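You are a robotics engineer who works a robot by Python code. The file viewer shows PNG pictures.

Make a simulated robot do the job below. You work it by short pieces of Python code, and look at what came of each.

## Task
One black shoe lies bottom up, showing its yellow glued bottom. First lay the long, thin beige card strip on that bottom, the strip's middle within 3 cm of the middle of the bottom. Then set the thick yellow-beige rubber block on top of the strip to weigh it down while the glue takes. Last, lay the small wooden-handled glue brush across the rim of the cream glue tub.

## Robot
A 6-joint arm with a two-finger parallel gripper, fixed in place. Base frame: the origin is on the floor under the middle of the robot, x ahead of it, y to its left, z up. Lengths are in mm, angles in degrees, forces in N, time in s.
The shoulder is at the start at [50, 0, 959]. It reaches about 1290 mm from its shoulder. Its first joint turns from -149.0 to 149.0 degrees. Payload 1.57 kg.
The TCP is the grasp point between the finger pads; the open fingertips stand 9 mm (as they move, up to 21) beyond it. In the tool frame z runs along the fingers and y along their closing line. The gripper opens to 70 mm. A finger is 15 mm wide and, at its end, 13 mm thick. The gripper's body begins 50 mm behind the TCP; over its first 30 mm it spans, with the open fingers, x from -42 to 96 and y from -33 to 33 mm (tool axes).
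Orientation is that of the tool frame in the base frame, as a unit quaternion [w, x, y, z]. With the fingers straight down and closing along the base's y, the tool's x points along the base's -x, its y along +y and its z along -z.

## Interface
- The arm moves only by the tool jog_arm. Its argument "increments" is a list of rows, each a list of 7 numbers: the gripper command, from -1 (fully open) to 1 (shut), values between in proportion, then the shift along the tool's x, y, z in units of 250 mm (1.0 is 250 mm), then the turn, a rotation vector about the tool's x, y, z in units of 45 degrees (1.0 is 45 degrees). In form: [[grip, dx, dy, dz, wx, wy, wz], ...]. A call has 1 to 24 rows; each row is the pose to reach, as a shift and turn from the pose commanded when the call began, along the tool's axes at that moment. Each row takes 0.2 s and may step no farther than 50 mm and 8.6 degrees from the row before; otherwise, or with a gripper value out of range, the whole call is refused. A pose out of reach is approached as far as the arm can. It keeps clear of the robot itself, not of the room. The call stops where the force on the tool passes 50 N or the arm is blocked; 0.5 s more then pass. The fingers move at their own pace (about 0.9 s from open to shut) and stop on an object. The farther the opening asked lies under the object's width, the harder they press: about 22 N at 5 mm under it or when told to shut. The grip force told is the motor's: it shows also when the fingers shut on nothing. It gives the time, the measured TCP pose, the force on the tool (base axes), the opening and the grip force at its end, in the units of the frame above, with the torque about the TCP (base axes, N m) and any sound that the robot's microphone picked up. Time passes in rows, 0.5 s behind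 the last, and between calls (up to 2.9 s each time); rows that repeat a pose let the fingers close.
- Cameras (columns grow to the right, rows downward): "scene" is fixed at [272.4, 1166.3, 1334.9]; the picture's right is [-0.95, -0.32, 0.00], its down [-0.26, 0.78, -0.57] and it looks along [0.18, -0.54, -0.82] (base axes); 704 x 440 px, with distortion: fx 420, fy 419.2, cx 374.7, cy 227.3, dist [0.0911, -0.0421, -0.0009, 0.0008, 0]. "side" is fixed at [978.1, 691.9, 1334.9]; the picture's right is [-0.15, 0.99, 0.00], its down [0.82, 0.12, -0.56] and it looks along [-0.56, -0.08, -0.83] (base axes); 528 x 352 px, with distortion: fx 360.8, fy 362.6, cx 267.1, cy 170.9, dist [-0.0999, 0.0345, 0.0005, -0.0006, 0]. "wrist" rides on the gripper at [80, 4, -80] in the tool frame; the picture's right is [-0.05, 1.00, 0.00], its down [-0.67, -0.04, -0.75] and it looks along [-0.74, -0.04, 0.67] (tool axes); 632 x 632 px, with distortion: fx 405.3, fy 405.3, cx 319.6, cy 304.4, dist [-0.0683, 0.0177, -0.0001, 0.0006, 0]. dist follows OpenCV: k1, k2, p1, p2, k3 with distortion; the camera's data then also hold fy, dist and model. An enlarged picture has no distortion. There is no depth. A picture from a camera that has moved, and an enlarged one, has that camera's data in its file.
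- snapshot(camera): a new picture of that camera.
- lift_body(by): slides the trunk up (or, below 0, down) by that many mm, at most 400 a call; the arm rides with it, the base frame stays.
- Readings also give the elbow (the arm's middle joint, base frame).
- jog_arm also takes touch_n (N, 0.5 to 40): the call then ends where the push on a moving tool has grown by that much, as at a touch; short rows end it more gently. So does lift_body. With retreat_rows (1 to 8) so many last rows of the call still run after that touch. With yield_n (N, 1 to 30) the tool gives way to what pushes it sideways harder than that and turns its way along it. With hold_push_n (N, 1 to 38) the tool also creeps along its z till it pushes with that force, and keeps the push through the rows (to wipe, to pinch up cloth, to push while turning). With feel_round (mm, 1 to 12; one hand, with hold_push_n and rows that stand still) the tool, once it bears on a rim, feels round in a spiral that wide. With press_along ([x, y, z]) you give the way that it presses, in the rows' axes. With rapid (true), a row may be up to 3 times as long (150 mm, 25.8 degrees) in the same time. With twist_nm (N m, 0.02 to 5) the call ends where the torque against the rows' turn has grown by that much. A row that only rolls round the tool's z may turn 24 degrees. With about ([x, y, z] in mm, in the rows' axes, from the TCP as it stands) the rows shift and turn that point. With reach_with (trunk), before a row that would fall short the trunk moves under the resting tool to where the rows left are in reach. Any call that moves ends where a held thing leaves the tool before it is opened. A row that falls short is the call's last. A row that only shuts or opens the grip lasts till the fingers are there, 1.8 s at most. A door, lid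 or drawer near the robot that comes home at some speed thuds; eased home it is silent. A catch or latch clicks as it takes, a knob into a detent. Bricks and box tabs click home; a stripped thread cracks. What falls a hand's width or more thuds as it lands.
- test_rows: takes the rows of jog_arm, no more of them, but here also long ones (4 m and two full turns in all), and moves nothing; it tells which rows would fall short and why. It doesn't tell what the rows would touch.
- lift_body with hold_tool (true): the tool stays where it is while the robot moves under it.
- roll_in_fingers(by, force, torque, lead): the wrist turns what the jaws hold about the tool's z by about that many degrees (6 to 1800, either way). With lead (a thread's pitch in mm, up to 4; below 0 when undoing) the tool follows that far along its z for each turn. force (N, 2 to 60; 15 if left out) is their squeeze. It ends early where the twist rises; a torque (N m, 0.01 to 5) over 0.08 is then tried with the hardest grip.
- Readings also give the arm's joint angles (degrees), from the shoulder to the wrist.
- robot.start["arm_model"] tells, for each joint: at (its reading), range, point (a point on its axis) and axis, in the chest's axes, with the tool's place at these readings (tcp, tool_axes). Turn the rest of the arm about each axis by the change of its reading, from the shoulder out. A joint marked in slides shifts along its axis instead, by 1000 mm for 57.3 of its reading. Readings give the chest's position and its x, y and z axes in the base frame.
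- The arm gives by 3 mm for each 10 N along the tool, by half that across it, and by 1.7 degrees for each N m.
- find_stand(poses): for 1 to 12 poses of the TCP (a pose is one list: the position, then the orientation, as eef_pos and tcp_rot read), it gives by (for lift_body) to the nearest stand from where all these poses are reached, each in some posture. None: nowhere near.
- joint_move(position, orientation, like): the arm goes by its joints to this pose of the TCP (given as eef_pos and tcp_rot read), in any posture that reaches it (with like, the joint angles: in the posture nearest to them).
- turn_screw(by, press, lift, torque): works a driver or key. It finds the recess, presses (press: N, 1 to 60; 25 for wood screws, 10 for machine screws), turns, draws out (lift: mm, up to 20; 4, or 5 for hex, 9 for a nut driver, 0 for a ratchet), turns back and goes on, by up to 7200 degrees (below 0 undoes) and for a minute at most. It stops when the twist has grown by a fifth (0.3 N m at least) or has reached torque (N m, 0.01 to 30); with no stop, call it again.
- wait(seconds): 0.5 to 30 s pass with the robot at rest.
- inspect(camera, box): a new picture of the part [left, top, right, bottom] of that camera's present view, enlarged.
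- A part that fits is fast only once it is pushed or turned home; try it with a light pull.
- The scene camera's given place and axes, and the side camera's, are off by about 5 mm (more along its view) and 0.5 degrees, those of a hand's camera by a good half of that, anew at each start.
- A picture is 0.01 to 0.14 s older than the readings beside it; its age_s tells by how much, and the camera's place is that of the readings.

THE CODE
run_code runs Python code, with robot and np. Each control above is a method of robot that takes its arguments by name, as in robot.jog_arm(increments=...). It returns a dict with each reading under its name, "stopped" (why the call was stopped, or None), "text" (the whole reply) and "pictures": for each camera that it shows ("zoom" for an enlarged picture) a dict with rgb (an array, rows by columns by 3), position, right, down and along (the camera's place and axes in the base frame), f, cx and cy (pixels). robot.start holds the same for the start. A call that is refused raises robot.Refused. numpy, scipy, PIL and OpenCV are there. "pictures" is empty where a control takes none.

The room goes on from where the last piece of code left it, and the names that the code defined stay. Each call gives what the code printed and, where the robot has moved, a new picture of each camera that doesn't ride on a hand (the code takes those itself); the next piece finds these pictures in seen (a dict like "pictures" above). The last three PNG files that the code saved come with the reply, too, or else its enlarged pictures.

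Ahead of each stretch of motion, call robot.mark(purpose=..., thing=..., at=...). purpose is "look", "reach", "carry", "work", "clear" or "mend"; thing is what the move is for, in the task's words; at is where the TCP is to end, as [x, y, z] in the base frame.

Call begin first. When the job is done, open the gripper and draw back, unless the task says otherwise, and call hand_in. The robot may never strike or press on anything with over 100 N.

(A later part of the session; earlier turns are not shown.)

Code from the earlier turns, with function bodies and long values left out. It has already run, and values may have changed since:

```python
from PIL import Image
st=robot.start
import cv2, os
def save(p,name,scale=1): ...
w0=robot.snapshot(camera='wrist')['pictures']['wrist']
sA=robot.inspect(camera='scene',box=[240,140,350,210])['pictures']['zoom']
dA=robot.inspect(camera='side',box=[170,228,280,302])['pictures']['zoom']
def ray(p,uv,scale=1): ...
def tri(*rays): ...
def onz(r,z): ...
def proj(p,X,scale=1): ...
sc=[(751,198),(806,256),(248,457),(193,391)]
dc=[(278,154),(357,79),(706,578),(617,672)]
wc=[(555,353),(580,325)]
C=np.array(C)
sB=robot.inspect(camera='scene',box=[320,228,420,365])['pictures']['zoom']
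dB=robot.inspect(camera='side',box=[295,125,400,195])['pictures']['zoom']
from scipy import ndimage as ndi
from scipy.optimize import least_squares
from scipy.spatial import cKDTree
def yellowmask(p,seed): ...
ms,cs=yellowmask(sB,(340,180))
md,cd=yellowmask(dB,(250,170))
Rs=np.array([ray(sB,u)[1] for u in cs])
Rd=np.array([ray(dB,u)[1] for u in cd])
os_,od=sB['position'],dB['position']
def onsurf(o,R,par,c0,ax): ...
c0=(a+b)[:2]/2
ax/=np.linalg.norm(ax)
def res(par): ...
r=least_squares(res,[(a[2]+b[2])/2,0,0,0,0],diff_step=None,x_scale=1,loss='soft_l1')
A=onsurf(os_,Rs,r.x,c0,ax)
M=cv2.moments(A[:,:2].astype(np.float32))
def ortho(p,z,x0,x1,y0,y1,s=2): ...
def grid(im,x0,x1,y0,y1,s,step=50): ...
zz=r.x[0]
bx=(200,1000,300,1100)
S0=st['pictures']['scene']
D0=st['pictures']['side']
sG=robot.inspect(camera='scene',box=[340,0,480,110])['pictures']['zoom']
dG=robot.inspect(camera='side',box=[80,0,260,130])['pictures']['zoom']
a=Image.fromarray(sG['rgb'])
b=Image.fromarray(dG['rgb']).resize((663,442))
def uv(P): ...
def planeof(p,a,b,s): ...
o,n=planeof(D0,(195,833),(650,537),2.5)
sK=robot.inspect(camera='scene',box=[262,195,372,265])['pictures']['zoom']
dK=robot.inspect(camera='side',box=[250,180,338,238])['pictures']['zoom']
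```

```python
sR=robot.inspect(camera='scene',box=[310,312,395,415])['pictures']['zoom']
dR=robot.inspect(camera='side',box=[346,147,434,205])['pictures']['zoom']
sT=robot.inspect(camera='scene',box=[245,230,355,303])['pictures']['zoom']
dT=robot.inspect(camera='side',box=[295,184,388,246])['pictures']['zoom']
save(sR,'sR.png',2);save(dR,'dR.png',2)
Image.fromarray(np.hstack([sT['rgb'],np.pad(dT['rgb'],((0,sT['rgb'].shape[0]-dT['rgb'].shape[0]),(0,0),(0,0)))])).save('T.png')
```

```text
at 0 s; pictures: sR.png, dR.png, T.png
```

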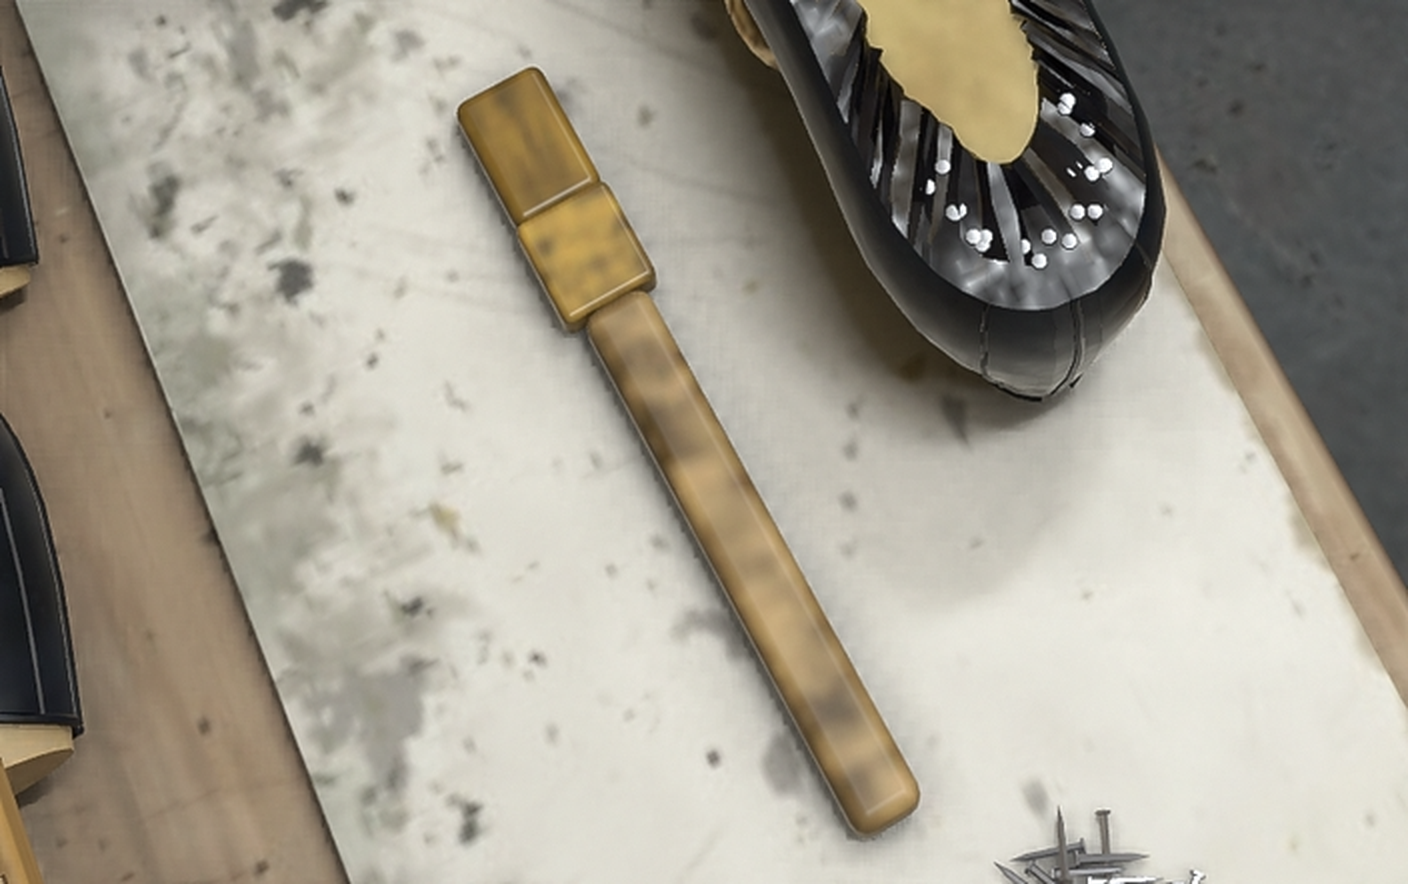

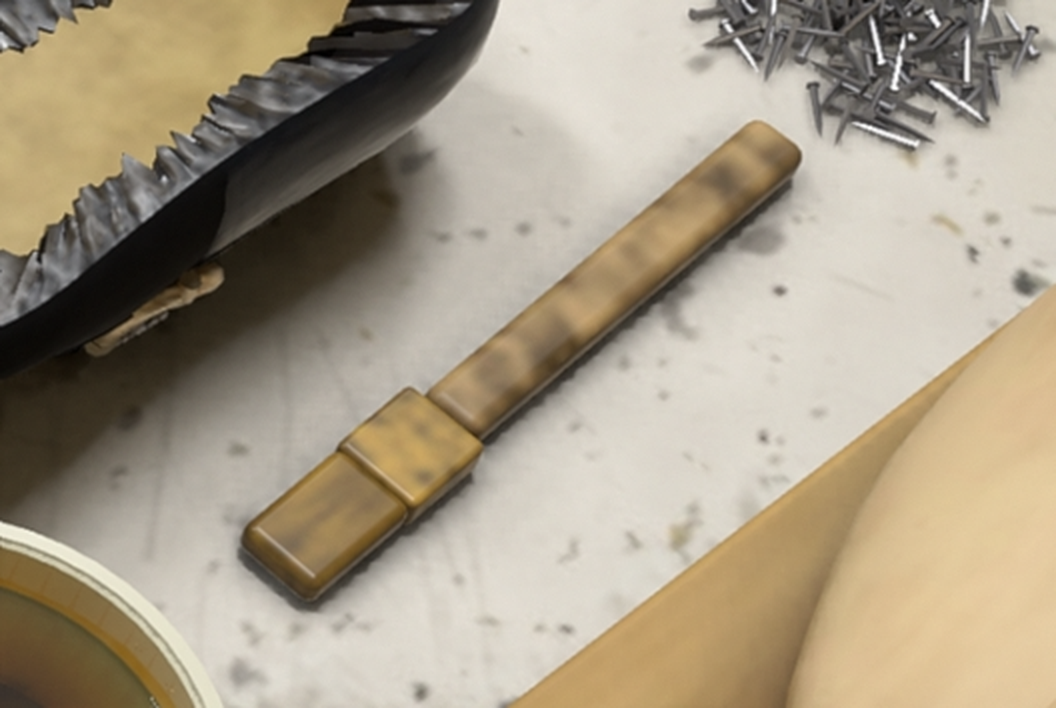

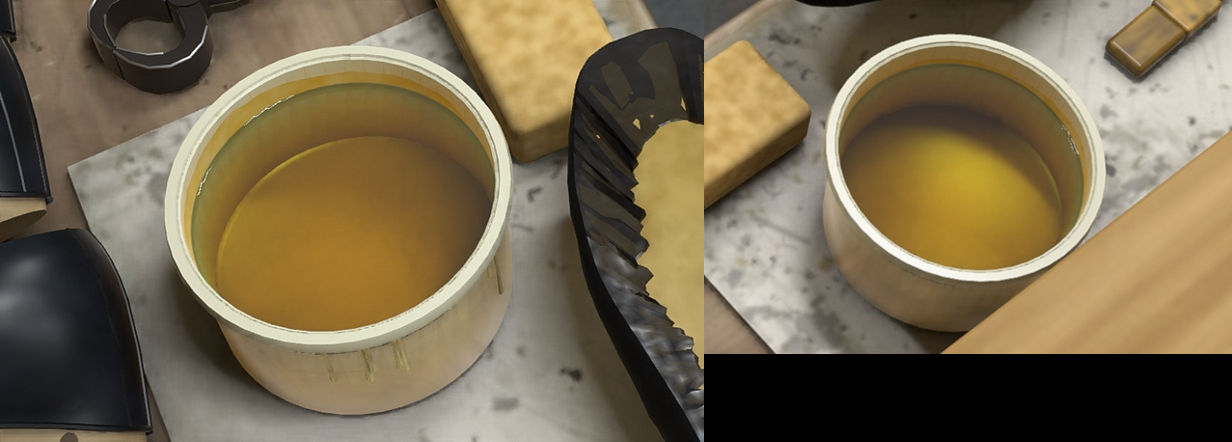

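```python
# block top corners
for nm,a,b in [('near-low',(632,136),(226,404)),('far-low',(457,202),(372,562)),('far-high',(626,535),(764,283)),('far-high bottom',(632,586),(757,345))]:
    X,e=tri(ray(sK,a,1.5),ray(dK,b,2));print('block',nm,X,uv(X),e)
for z in (541,544):
  print([uv(onz(ray(dK,q,2),z)) for q in [(220,403),(372,570),(770,283),(622,130)]])
X,e=tri(ray(sK,(681,123),1.5),ray(dK,(107,440),2));print('sheet',X,uv(X),e)
X,e=tri(ray(sR,(713,758),2),ray(dR,(780,290),2));print('spot',X,uv(X),e)
for nm,a,b in [('ferrule a',(604,182),(340,447)),('ferrule b',(518,226),(416,507)),('ferrule c',(568,322),(482,447)),('ferrule d',(654,273),(412,388)),('tip',(497,86),(277,560)),('end',(888,812),(781,135))]:
    X,e=tri(ray(sR,a,2),ray(dR,b,2));print('brush',nm,X,uv(X),e)
# rim
rs=[(166,222),(200,117),(270,63),(350,46),(440,65),(497,120),(512,180),(490,255),(430,315),(330,342),(250,328),(190,282)]
rd=[(825-704,135),(860-704,66),(950-704,34),(1040-704,62),(1092-704,118),(1106-704,170),(1080-704,238),(985-704,280),(900-704,258),(845-704,205)]
def rr(p): return np.r_[[np.linalg.norm(onz(ray(sT,q),p[2])[:2]-p[:2])-p[3] for q in rs],[np.linalg.norm(onz(ray(dT,q),p[2])[:2]-p[:2])-p[3] for q in rd]]
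r2=least_squares(rr,[555,810,590,58]);print('rim',r2.x,uv(r2.x[:3]),r2.fun)
# finger tips in the fixed cameras, as a check of the calibration
print('finger +y',tri(ray(sG,(263,393)),ray(dG,((1143-704),412),663/528)),'finger -y',tri(ray(sG,(308,300)),ray(dG,((1020-704),399),663/528)))
print(dG['rgb'].shape)
```

```text
block near-low [567.7 634.9 546. ] [850.3  47.5 546. ] [0.5 0.5]
block far-low [599.8 669.1 548.4] [897.2  49.  548.4] [0.5 0.5]
block far-high [524.1 742.9 546.9] [895.9 154.7 546.9] [0.4 0.4]
block far-high bottom [525.3 743.5 523.2] [897.2 154.3 523.2] [0.3 0.3]
[array([847.8,  48.3, 541. ]), array([896.5,  50.3, 541. ]), array([894.1, 158.4, 541. ]), array([846.5, 157.4, 541. ])]
[array([849.1,  47.3, 544. ]), array([897.6,  49.4, 544. ]), array([895.2, 157. , 544. ]), array([847.8, 156.1, 544. ])]
sheet [566.7 609.6 520.5] [831.8  30.3 520.5] [0.3 0.3]
spot [ 367.3 1006.8  521.5] [971.6 452.2 521.5] [0. 0.]
brush ferrule a [432.9 900.3 530.3] [942.7 330.5 530.3] [0.3 0.3]
brush ferrule b [447.3 916.6 531.5] [964.4 331.8 531.5] [0.4 0.4]
brush ferrule c [428.5 932.6 530.5] [962.5 356.4 530.5] [0.1 0.1]
brush ferrule d [414.6 916.8 531. ] [941.4 355.1 531. ] [0.4 0.4]
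brush tip [464.8 886.2 529.1] [955.3 298.  529.1] [0.1 0.1]
brush end [ 328.4 1006.9  531.1] [944.2 479.8 531.1] [0.1 0.1]
rim [558.9 805.9 588.4  58.1] [965.1 174.6 588.4] [ 0.4  0.4  0.5 -0.4 -0.1 -0.   0.   0.4  0.9 -0.4 -0.4 -0.   0.4 -0.1
 -0.2 -0.5 -0.   0.3 -0.3 -0.1 -0.2 -0.4]
finger +y (array([478.8, 469.6, 759.3]), array([0.9, 0.9])) finger -y (array([479.4, 385.9, 758.1]), array([0., 0.]))
(354, 528, 3)
at 0 s; pictures: none, as the robot has not moved
```

```python
from scipy.spatial.transform import Rotation as Rot
from scipy.ndimage import gaussian_filter1d
def xyz(u,v,z): return np.array([(u-v)/2**.5,(u+v)/2**.5,z])
R0=np.array([[-1,0,0],[0,1,0],[0,0,-1.]])
def Ry(yaw): return Rot.from_euler('z',yaw,degrees=True).as_matrix()@R0
def quat(yaw):
    q=Rot.from_matrix(Ry(yaw)).as_quat();return [q[3],q[0],q[1],q[2]]
def g(w): return float(np.clip(1-2*w/70,-1,1))
cmd={'p':np.array(st['eef_pos']),'yaw':0.,'w':70.}
def mkrows(samples):
    R=Ry(cmd['yaw']);rows=[]
    for p,yaw,w in samples:
        d=R.T@(np.array(p)-cmd['p'])/250
        rows.append([g(w),*map(float,d),0.,0.,float(-(yaw-cmd['yaw'])/45)])
    return rows
def plan(wps,vmax=38,wmax=7.5,rnd=12,n=None):
    """wps: list of (pos,yaw,width); rounded corners, eased start and end"""
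    P=np.array([[*cmd['p'],cmd['yaw'],cmd['w']]]+[[*p,y,w] for p,y,w in wps],float)
    def seglen(P): return np.maximum(np.linalg.norm(np.diff(P[:,:3],axis=0),axis=1),np.abs(np.diff(P[:,3]))*vmax/wmax)+1e-6
    s=np.r_[0,np.cumsum(seglen(P))];N=max(int(s[-1]*2),20)
    ss=np.linspace(0,s[-1],N);Q=np.stack([np.interp(ss,s,P[:,k]) for k in range(5)],1)
    if len(wps)>1 and rnd>0:
        E=np.vstack([2*Q[0]-Q[:0:-1],Q,2*Q[-1]-Q[-2::-1]])
        Q=gaussian_filter1d(E,rnd/(ss[1]-ss[0]),axis=0)[N-1:2*N-1]
    s=np.r_[0,np.cumsum(seglen(Q))];L=s[-1]
    if n is None: n=max(3,int(np.ceil(L/vmax+2.5)))
    t=np.arange(n)+.5;v=np.minimum(1,np.minimum(t,n-t)/2.5);c=np.cumsum(v)/v.sum()*L
    O=np.stack([np.interp(c,s,Q[:,k]) for k in range(5)],1);O[-1]=P[-1]
    return [(o[:3],o[3],o[4]) for o in O]
def yawof(r):
    q=r['tcp_rot'];R=Rot.from_quat([q[1],q[2],q[3],q[0]]).as_matrix();return np.degrees(np.arctan2(-R[1,0],-R[0,0]))
def show(r):
    print('stopped',r['stopped'],'| t',r['clock'],'pos',r['eef_pos'],'uv',uv(np.array(r['eef_pos'])),'yaw %.1f'%yawof(r),'rot',r['tcp_rot'],'F',r['contact_force'],'T',r['wrist_torque'],'open',r['opening'],'gf',r['gripper_force'])
def run(samples,**kw):
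    global last
    r=robot.jog_arm(increments=mkrows(samples),**kw)
    p,y,w=samples[-1]
    if r['stopped']: cmd.update(p=np.array(r['eef_pos']),yaw=yawof(r),w=w)
    else: cmd.update(p=np.array(p),yaw=y,w=w)
    last=r;show(r);return r
pre=xyz(814,-117,570)
sm=plan([(pre+[0,0,45],45,44),(pre,45,44)],rnd=18)
for s in sm: print(s)
print(robot.test_rows(increments=mkrows(sm))['text'])
print(robot.find_stand(poses=[[*xyz(814,-117,535),*quat(45)],[*xyz(866,225,640),*quat(130)],[*xyz(872,102,540),*quat(136)],[*xyz(950,389,545),*quat(138)],[*xyz(965,175,680),*quat(138)]])['text'])
```

```text
(array([482.8, 433.1, 767.3]), np.float64(1.2211819128876962), np.float64(69.29442822810933))
(array([497.5, 438.1, 754.5]), np.float64(4.884727651550878), np.float64(67.17771291243726))
(array([522. , 446.4, 733.3]), np.float64(10.990637215989453), np.float64(63.64985405298387))
(array([546.4, 454.7, 712. ]), np.float64(17.096546780428042), np.float64(60.12199519353047))
(array([570.9, 463.1, 690.8]), np.float64(23.202456344866597), np.float64(56.59413633407707))
(array([595.4, 471.4, 669.6]), np.float64(29.308365909305216), np.float64(53.06627747462365))
(array([619.9, 479.8, 648.3]), np.float64(35.41329395848081), np.float64(49.53898571287776))
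(array([643.7, 487.9, 626.3]), np.float64(41.35075772263857), np.float64(46.108451093586595))
(array([657.2, 492.5, 596.7]), np.float64(44.718030053730274), np.float64(44.16291596895583))
(array([658.2, 492.8, 576.7]), np.float64(44.982252099889145), np.float64(44.01025434228626))
(array([658.3, 492.9, 570. ]), np.float64(45.0), np.float64(44.0))
would fall short: row 1, 2, 3, 4, 5, 6, 7, 8, 9, 10, 11 (row 1: the arm can't take that pose from this posture; short by 6.0 mm and 1.0 degrees; the last pose is in reach with the trunk moved by -200.0 mm; with reach_with the robot looks for a place from which the rows are in reach)
by: None
at 0 s; pictures: scene, side
```

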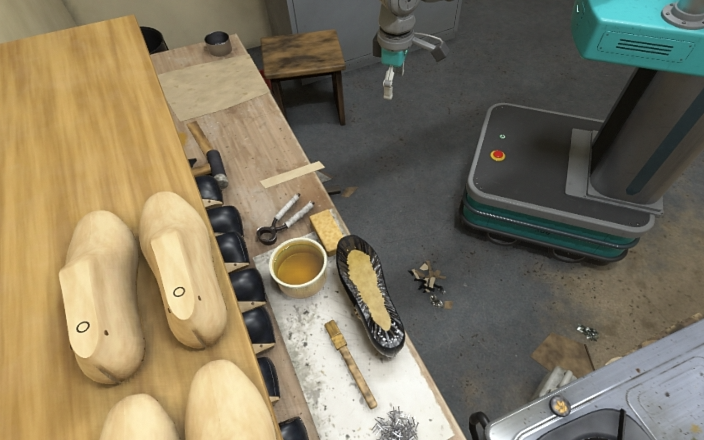

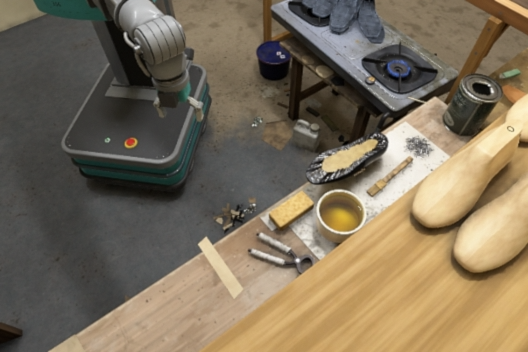

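```python
p0=cmd['p']
for dz in (-2,-5,-10,-20,-40,-80,5,20,40):
    print(dz,robot.test_rows(increments=mkrows([(p0+[0,0,dz],0,70)]))['text'])
sm=plan([(np.r_[pre[:2],p0[2]],45,44)])
print(robot.test_rows(increments=mkrows(sm))['text'])
for ps in [[*xyz(814,-117,535),*quat(45)],[*xyz(866,225,640),*quat(130)],[*xyz(872,102,540),*quat(136)],[*xyz(950,389,545),*quat(138)],[*xyz(965,175,680),*quat(138)]]:
    print(np.array(ps[:3]),robot.find_stand(poses=[ps])['text'])
print([m for m in dir(robot) if not m.startswith('_')])
```

```text
-2 every row is in reach
-5 would fall short: row 1 (row 1: the arm can't take that pose from this posture; short by 5.0 mm and 0.0 degrees; no clear posture reaches the last pose from here; with reach_with the robot looks for a place from which the rows are in reach)
-10 would fall short: row 1 (row 1: the arm can't take that pose from this posture; short by 10.0 mm and 0.0 degrees; no clear posture reaches the last pose from here; with reach_with the robot looks for a place from which the rows are in reach)
-20 would fall short: row 1 (row 1: the arm can't take that pose from this posture; short by 20.0 mm and 0.0 degrees; no clear posture reaches the last pose from here; with reach_with the robot looks for a place from which the rows are in reach)
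-40 would fall short: row 1 (row 1: the arm can't take that pose from this posture; short by 39.0 mm and 0.0 degrees; no clear posture reaches the last pose from here; with reach_with the robot looks for a place from which the rows are in reach)
-80 would fall short: row 1 (row 1: the arm can't take that pose from this posture; short by 79.0 mm and 0.0 degrees; no clear posture reaches the last pose from here; with reach_with the robot looks for a place from which the rows are in reach)
5 would fall short: row 1 (row 1: the arm can't take that pose from this posture; short by 5.0 mm and 0.0 degrees; no clear posture reaches the last pose from here; it does with the tool turned by [-15.0, 0.0, 0.0] degrees about the base axes; with reach_with the robot looks for a place from which the rows are in reach)
20 would fall short: row 1 (row 1: the arm can't take that pose from this posture; short by 20.0 mm and 0.0 degrees; no clear posture reaches the last pose from here; with reach_with the robot looks for a place from which the rows are in reach)
40 would fall short: row 1 (row 1: the arm can't take that pose from this posture; short by 41.0 mm and 0.0 degrees; no clear posture reaches the last pose from here; with reach_with the robot looks for a place from which the rows are in reach)
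every row is in reach
[658.3 492.9 535. ] by: None
[453.3 771.5 640. ] by: None
[544.5 688.7 540. ] by: None
[396.7 946.8 545. ] by: None
[558.6 806.1 680. ] by: None
['Refused', 'start']
at 0 s; pictures: scene, side
```

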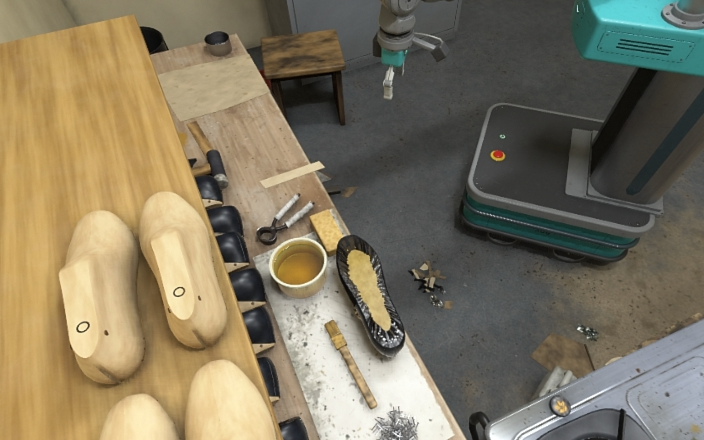

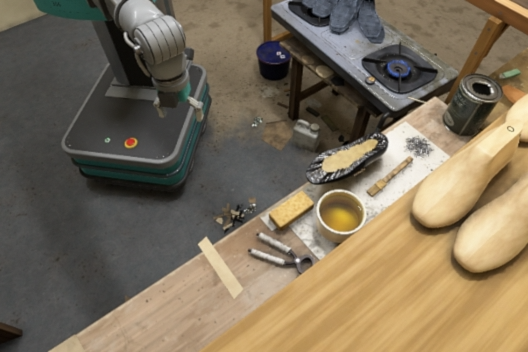

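```python
robot.mark(purpose='reach',thing='beige card strip',at=[float(a) for a in xyz(814,-117,536)])
sm=plan([(np.r_[pre[:2],cmd['p'][2]],45,44),(pre,45,44)],rnd=25)
for s in sm: print(s[0],round(s[1],1))
r=run(sm);print(r['text'])
```

```text
[483.5 433.3 771.5] 1.4
[500.4 439.1 771.5] 5.6
[528.5 448.6 771.5] 12.6
[556.5 458.2 771.5] 19.6
[584.6 467.8 771.5] 26.6
[612.7 477.3 771.4] 33.6
[640.8 486.9 768.3] 40.6
[657.2 492.5 740.3] 44.7
[658.3 492.8 704.9] 45.0
[658.3 492.9 669.4] 45.0
[658.3 492.9 633.9] 45.0
[658.3 492.9 598.4] 45.0
[658.3 492.9 577.1] 45.0
[658.3 492.9 570. ] 45.0
stopped None | t 1.9 pos [632.9, 487.5, 771.7] uv [ 792.2 -102.8  771.7] yaw 38.3 rot [-0.001, -0.328, 0.945, 0.001] F [-0.5, 0.6, 0.0] T [0.01, 0.0, 0.03] open 47.0 gf 0.0
clock: 1.9
eef_pos: [632.9, 487.5, 771.7]
tcp_rot: [-0.001, -0.328, 0.945, 0.001]
contact_force: [-0.5, 0.6, 0.0]
wrist_torque: [0.01, 0.0, 0.03]
opening: 47.0
gripper_force: 0.0
joint angles: [-39.8, 0.0, 8.0, 8.0, 0.2, -90.1, 1.4]
elbow: [557.8, 419.6, 958.6]
out of reach, approached as far as the arm can: row 7 (row 7: the arm can't take that pose from this posture; short by 10.0 mm and 2.0 degrees)
joints allow a turn about the tool's z of: [170.0, -170.0]
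trunk travel left (down, up): [-454.0, 516.0]
chest position: [-0.0, -0.4, 958.8]
chest axes: [[1.0, 0.0004, -0.0001], [-0.0004, 1.0, 0.0], [0.0001, 0.0, 1.0]]
at 2 s; pictures: scene, side
```

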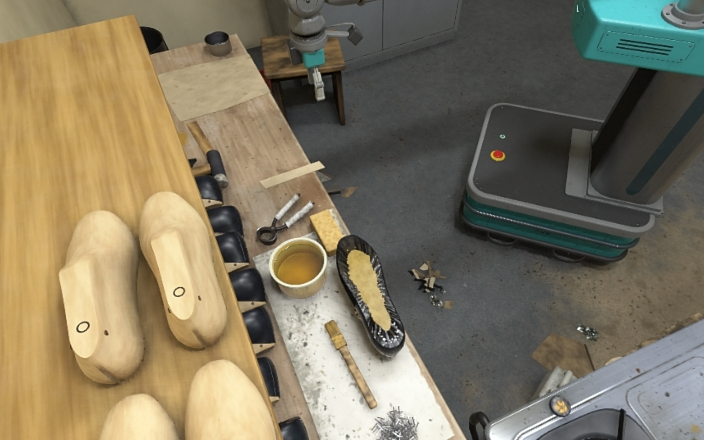

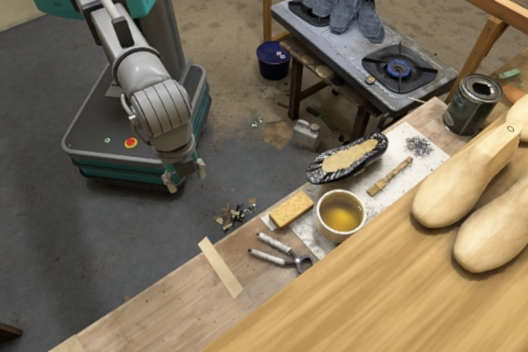

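```python
def sync(r,w=None):
    cmd.update(p=np.array(r['eef_pos']),yaw=yawof(r))
    if w is not None: cmd['w']=w
sync(r,46.5)
for dz in (-2.5,0,2.5): print(dz,robot.test_rows(increments=mkrows([(cmd['p']+[0,0,dz],cmd['yaw'],46.5)]))['text'][:90])
def lift(by,**kw):
    global last
    r=robot.lift_body(by=float(by),**kw);last=r
    cmd['p']=np.r_[cmd['p'][:2],r['eef_pos'][2]];show(r);return r
r=lift(572-771.7);print(r['text'])
w1=robot.snapshot(camera='wrist')['pictures']['wrist'];save(w1,'w1.png',1.5)
print({k:v for k,v in w1.items() if k!='rgb'})
```

```text
-2.5 every row is in reach
0 every row is in reach
2.5 every row is in reach
stopped None | t 4.7 pos [632.7, 485.6, 572.1] uv [ 790.8 -104.   572.1] yaw 38.3 rot [-0.001, -0.328, 0.945, 0.0] F [-0.2, 0.4, -0.2] T [0.0, 0.0, -0.04] open 47.0 gf 0.0
clock: 4.7
eef_pos: [632.7, 485.6, 572.1]
tcp_rot: [-0.001, -0.328, 0.945, 0.0]
contact_force: [-0.2, 0.4, -0.2]
wrist_torque: [0.0, 0.0, -0.04]
opening: 47.0
gripper_force: 0.0
joint angles: [-39.7, 0.0, 8.0, 8.0, 0.1, -90.1, 1.5]
elbow: [559.3, 420.8, 759.4]
trunk travel left (down, up): [-254.0, 716.0]
chest position: [0.5, 0.5, 759.5]
chest axes: [[1.0, 0.0003, -0.0001], [-0.0003, 1.0, -0.0001], [0.0001, 0.0001, 1.0]]
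{'position': array([567.6, 440.5, 652.8]), 'right': array([-0.6,  0.8,  0. ]), 'down': array([0.5, 0.4, 0.7]), 'along': array([ 0.6,  0.4, -0.7]), 'f': 405.3, 'cx': 319.6, 'cy': 304.4, 'fy': 405.3, 'dist': array([-0.1,  0. , -0. ,  0. ,  0. ]), 'model': 'radial', 'age_s': 0.019}
at 5 s; pictures: scene, side, w1.png
```

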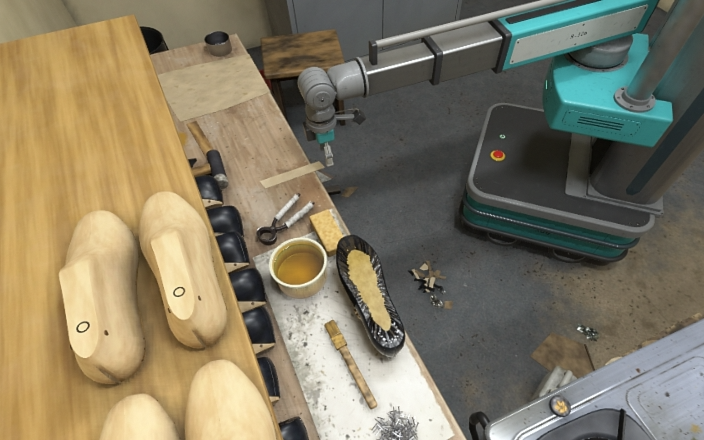

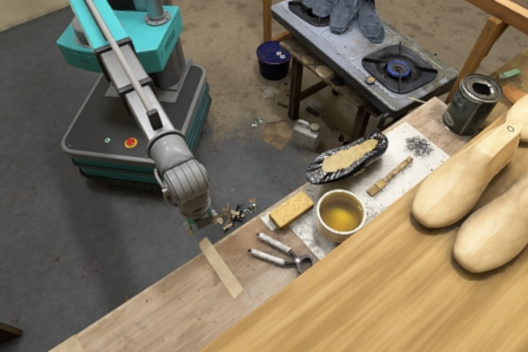

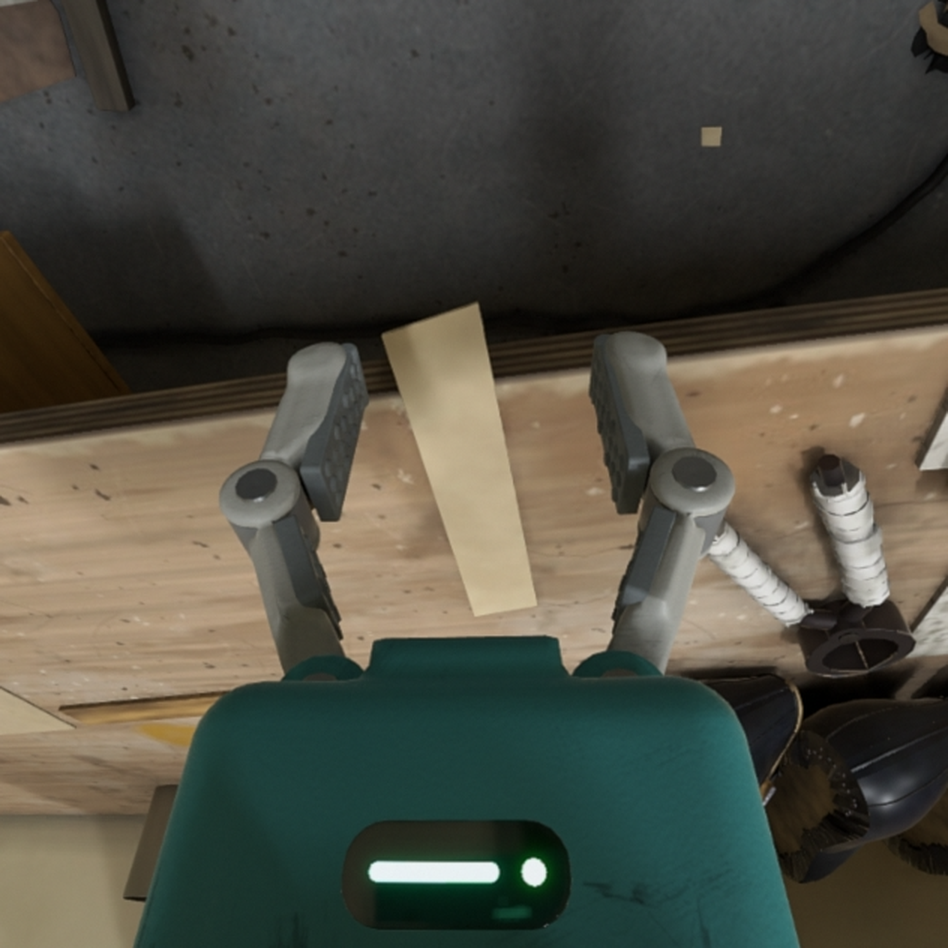

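```python
pose1=dict(p=np.array(last['eef_pos']),q=last['tcp_rot'])
wz1=robot.inspect(camera='wrist',box=[140,130,500,490])['pictures']['zoom'];save(wz1,'wz1.png',2)
sG1=robot.inspect(camera='scene',box=[270,115,380,185])['pictures']['zoom'];save(sG1,'sG1.png',2)
dG1=robot.inspect(camera='side',box=[160,195,248,253])['pictures']['zoom'];save(dG1,'dG1.png',2)
```

```text
at 5 s; pictures: wz1.png, sG1.png, dG1.png
```

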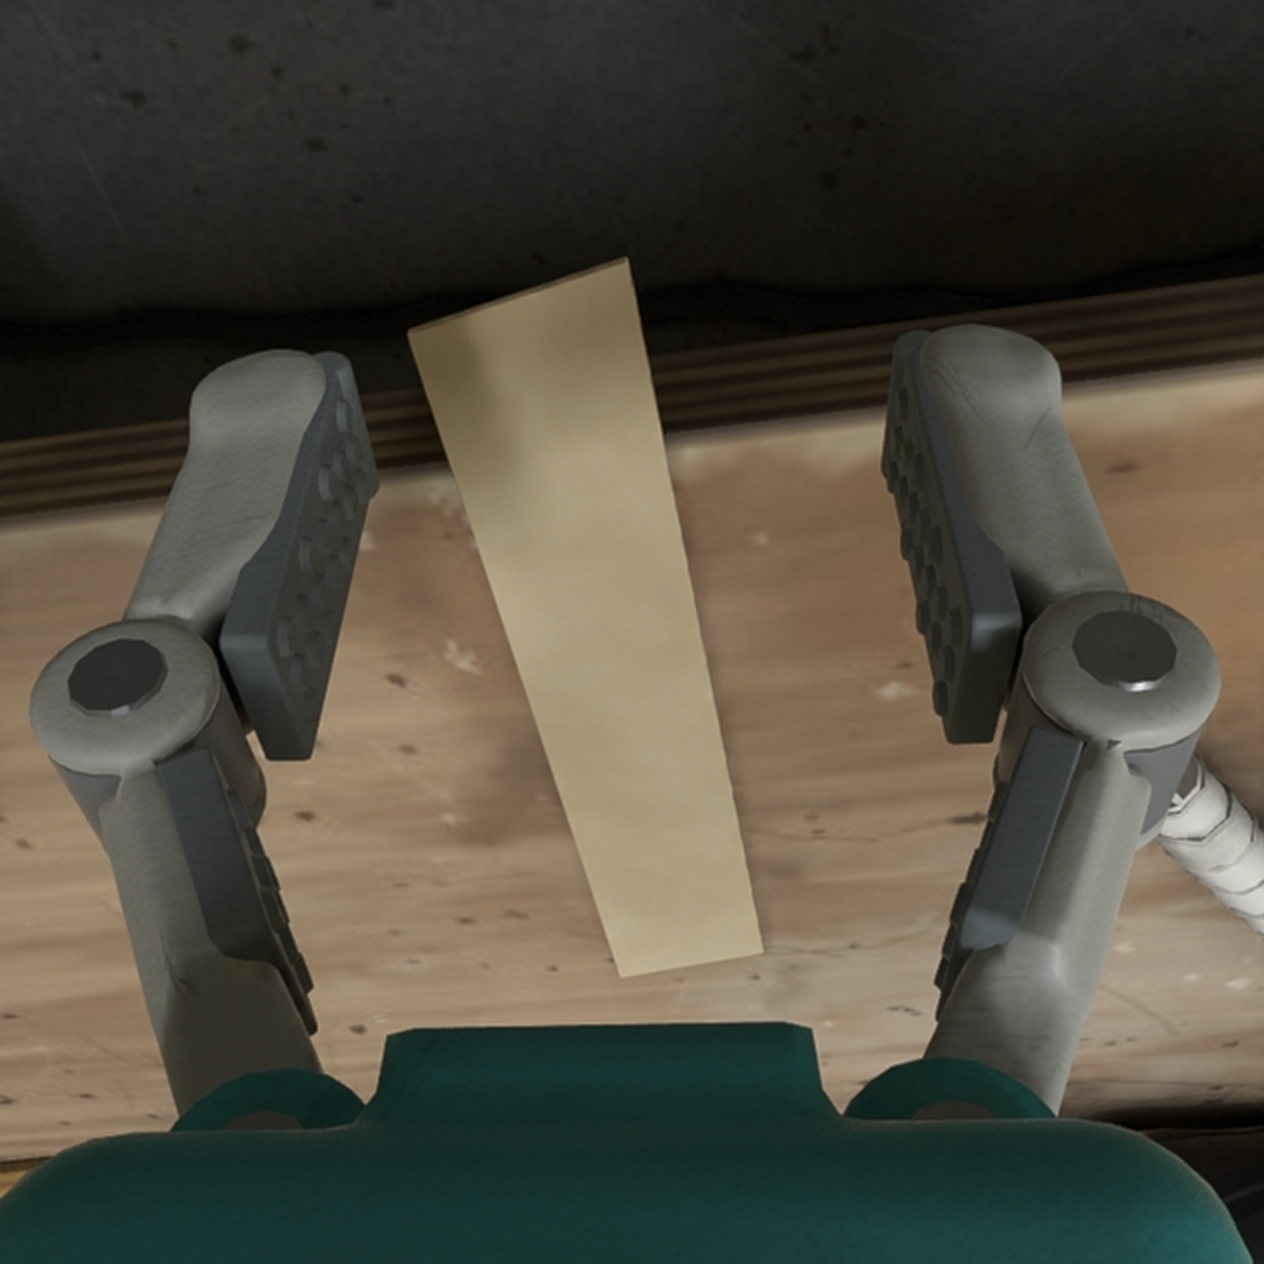

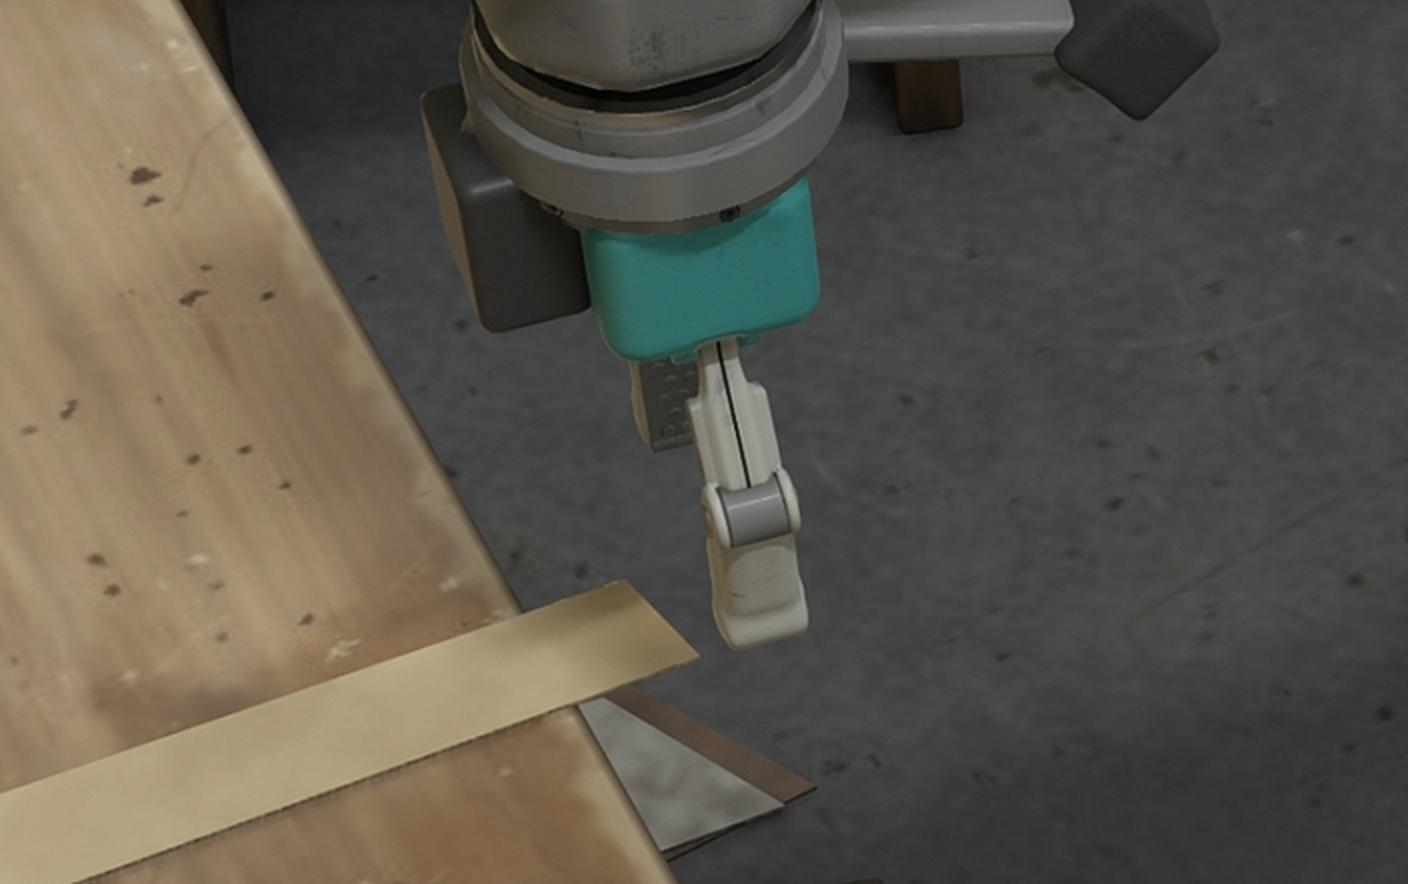

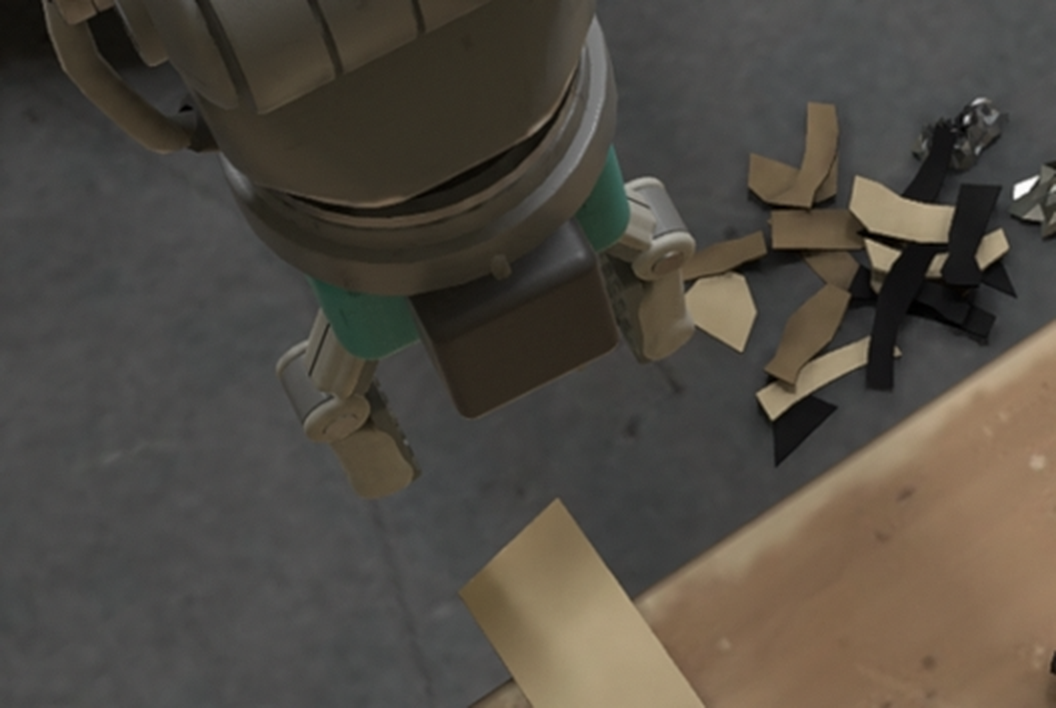

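```python
def Rof(q): return Rot.from_quat([q[1],q[2],q[3],q[0]]).as_matrix()
def corr(p,kind,cal):
    e=cal[{'s':0,'d':6,'w':12}[kind]:][:6]
    M=np.stack([p['right'],p['down'],p['along']],1)
    M2=M@Rot.from_rotvec(np.radians(e[3:])).as_matrix()
    q=dict(p);q.update(position=np.array(p['position'])+M@e[:3],right=M2[:,0],down=M2[:,1],along=M2[:,2]);return q
pose0=dict(p=np.array(st['eef_pos']),q=st['tcp_rot'])
def T(pose,x): return pose['p']+Rof(pose['q'])@np.array(x)
tracks=[
 [(sA,'s',sc[0],1.5),(dA,'d',dc[0],2),(w0,'w',wc[0],1.5),(wz1,'w',(408,333),2)],
 [(sA,'s',sc[1],1.5),(dA,'d',dc[1],2),(w0,'w',wc[1],1.5),(wz1,'w',(628,262),2)],
 [(sA,'s',sc[2],1.5),(dA,'d',dc[2],2),(wz1,'w',(763,952),2)],
 [(sA,'s',sc[3],1.5),(dA,'d',dc[3],2),(wz1,'w',(620,977),2)],
 [(sK,'s',(681,123),1.5),(dK,'d',(107,440),2),(w0,'w',(797,221),1.5)],
 [(sR,'s',(713,758),2),(dR,'d',(780,290),2)],
 [(sA,'s',(513,229),1.5),(dA,'d',(337,394),2),(wz1,'w',(397,680),2)],
 [(sA,'s',(557,432),1.5),(dA,'d',(624,266),2),(wz1,'w',(893,691),2)],
 [(sA,'s',(439,512),1.5),(dA,'d',(749,354),2),(wz1,'w',(966,819),2)],
 [(sR,'s',(604,182),2),(dR,'d',(340,447),2)],
]
def tooltracks(k):
    a,zt,b,c,zp=k;h=23.5;H=34.9
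    return [(T(pose1,(a,-h,zt)),wz1,'w',(345,355),2),(T(pose1,(-a,-h,zt)),wz1,'w',(379,487),2),(T(pose1,(a,h,zt)),wz1,'w',(898,336),2),(T(pose1,(-a,h,zt)),wz1,'w',(881,466),2),
     (T(pose1,(-a,-h,zt)),sG1,'s',(653,450),2),(T(pose1,(-a,-h,zt)),dG1,'d',(419,477),2),(T(pose1,(-a,h,zt)),dG1,'d',(640,362),2),
     (T(pose1,(b,-h-c,zp)),wz1,'w',(117,675),2),(T(pose1,(b,h+c,zp)),wz1,'w',(1124,647),2),(T(pose1,(-b,-h-c,zp)),dG1,'d',(338,420),2),(T(pose1,(-b,h+c,zp)),dG1,'d',(666,257),2),
     (T(pose1,(0,h+c,zp)),sG1,'s',(751,508),2),
     (T(pose0,(b,-H-c,zp-zt+9)),w0,'w',(170,527),1.5),(T(pose0,(b,H+c,zp-zt+9)),w0,'w',(785,513),1.5)]
sig=np.array([4,4,7,.5,.5,.5]*2+[2.5,2.5,4,.3,.3,.3])
def ba(x):
    cal=x[:18];out=list(cal/sig)
    for t in tracks:
        rs_=[ray(corr(p,k,cal),q,s) for p,k,q,s in t];X,_=tri(*rs_)
        for o,d in rs_: out+=list(np.cross(X-o,d)/.5)
    for X,p,k,q,s in tooltracks(x[18:]):
        o,d=ray(corr(p,k,cal),q,s);out+=list(np.cross(X-o,d)/.6)
    return np.array(out)
rb=least_squares(ba,np.r_[np.zeros(18),7,16,9,8,-15],method='lm',diff_step=None)
cal=rb.x[:18];print(np.round(rb.x,2).tolist(),np.sqrt(np.mean(rb.fun**2)),np.abs(rb.fun).max())
for t in tracks:
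    X,e=tri(*[ray(corr(p,k,cal),q,s) for p,k,q,s in t]);print(X,uv(X),e)
zs=tri(*[ray(corr(p,k,cal),q,s) for p,k,q,s in tracks[0]])[0][2]
for q in [(0,520),(440,465),(670,437),(1260,362)]: print('edge',uv(onz(ray(corr(wz1,'w',cal),q,2),zs-2.5)))
```

```text
[-2.14, 1.1, 4.65, -0.01, -0.03, 0.55, -0.16, 1.3, 0.9, -0.04, 0.07, 0.35, -0.39, -1.7, 0.05, 0.24, -0.03, -0.35, 7.7, 17.49, 8.03, 10.91, -18.6] 0.3781786093117183 1.6059021756658847
[662.5 475.3 517.9] [ 804.5 -132.4  517.9] [0.1 0.1 0.  0.1]
[639.5 490.7 518. ] [ 799.2 -105.2  518. ] [0.1 0.1 0.1 0.1]
[753.4 603.8 517.9] [ 959.6 -105.7  517.9] [0.2 0.1 0.2]
[778.1 587.  517.8] [ 965.3 -135.1  517.8] [0.2 0.2 0.1]
[568.5 610.6 520.6] [833.7  29.8 520.6] [0.4 0.3 0.3]
[ 372.7 1007.4  521.4] [975.9 448.8 521.4] [0.1 0.1]
[721.5 505.4 516.7] [ 867.6 -152.8  516.7] [0.1 0.1 0.1]
[679.4 569.3 516.6] [882.9 -77.9 516.6] [0.1 0.2 0.2]
[697.6 604.2 516.7] [920.6 -66.1 516.7] [0.1 0.5 0.5]
[437.1 901.  530.1] [946.2 328.  530.1] [0.2 0.2]
edge [ 827.2 -197.   515.4]
edge [ 827.3 -135.1  515.4]
edge [ 827.5 -104.7  515.4]
edge [827.5 -32.1 515.4]
at 5 s; pictures: none, as the robot has not moved
```

```python
cmd['p']=np.array([632.8,486.5,572.1])
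tg=xyz(814.5,-119,572.1)
r=run(plan([(tg,44.4,41)]))
print('out of reach' in r['text'])
e=uv(np.array(r['eef_pos']))-uv(tg);print(e)
if abs(e[0])<2.5 and abs(e[1])<3:
    r=lift(533.5-r['eef_pos'][2],touch_n=5)
wz2=robot.inspect(camera='wrist',box=[170,150,470,450])['pictures']['zoom'];save(wz2,'wz2.png',1.6)
sG2=robot.inspect(camera='scene',box=[255,130,365,200])['pictures']['zoom'];save(sG2,'sG2.png',1.5)
dG2=robot.inspect(camera='side',box=[165,215,253,273])['pictures']['zoom'];save(dG2,'dG2.png',2)
```

```text
stopped None | t 5.9 pos [658.4, 490.8, 572.7] uv [ 812.6 -118.5  572.7] yaw 44.7 rot [-0.002, -0.38, 0.925, 0.001] F [0.3, 0.5, 0.3] T [0.03, -0.01, 0.0] open 41.5 gf 0.0
False
[-1.9  0.5  0.6]
stopped None | t 8.8 pos [659.3, 490.9, 534.1] uv [ 813.3 -119.1  534.1] yaw 44.7 rot [0.0, -0.38, 0.925, 0.001] F [0.1, 0.4, 0.3] T [0.0, 0.0, 0.02] open 41.5 gf 0.0
at 9 s; pictures: scene, side, wz2.png, sG2.png, dG2.png
```

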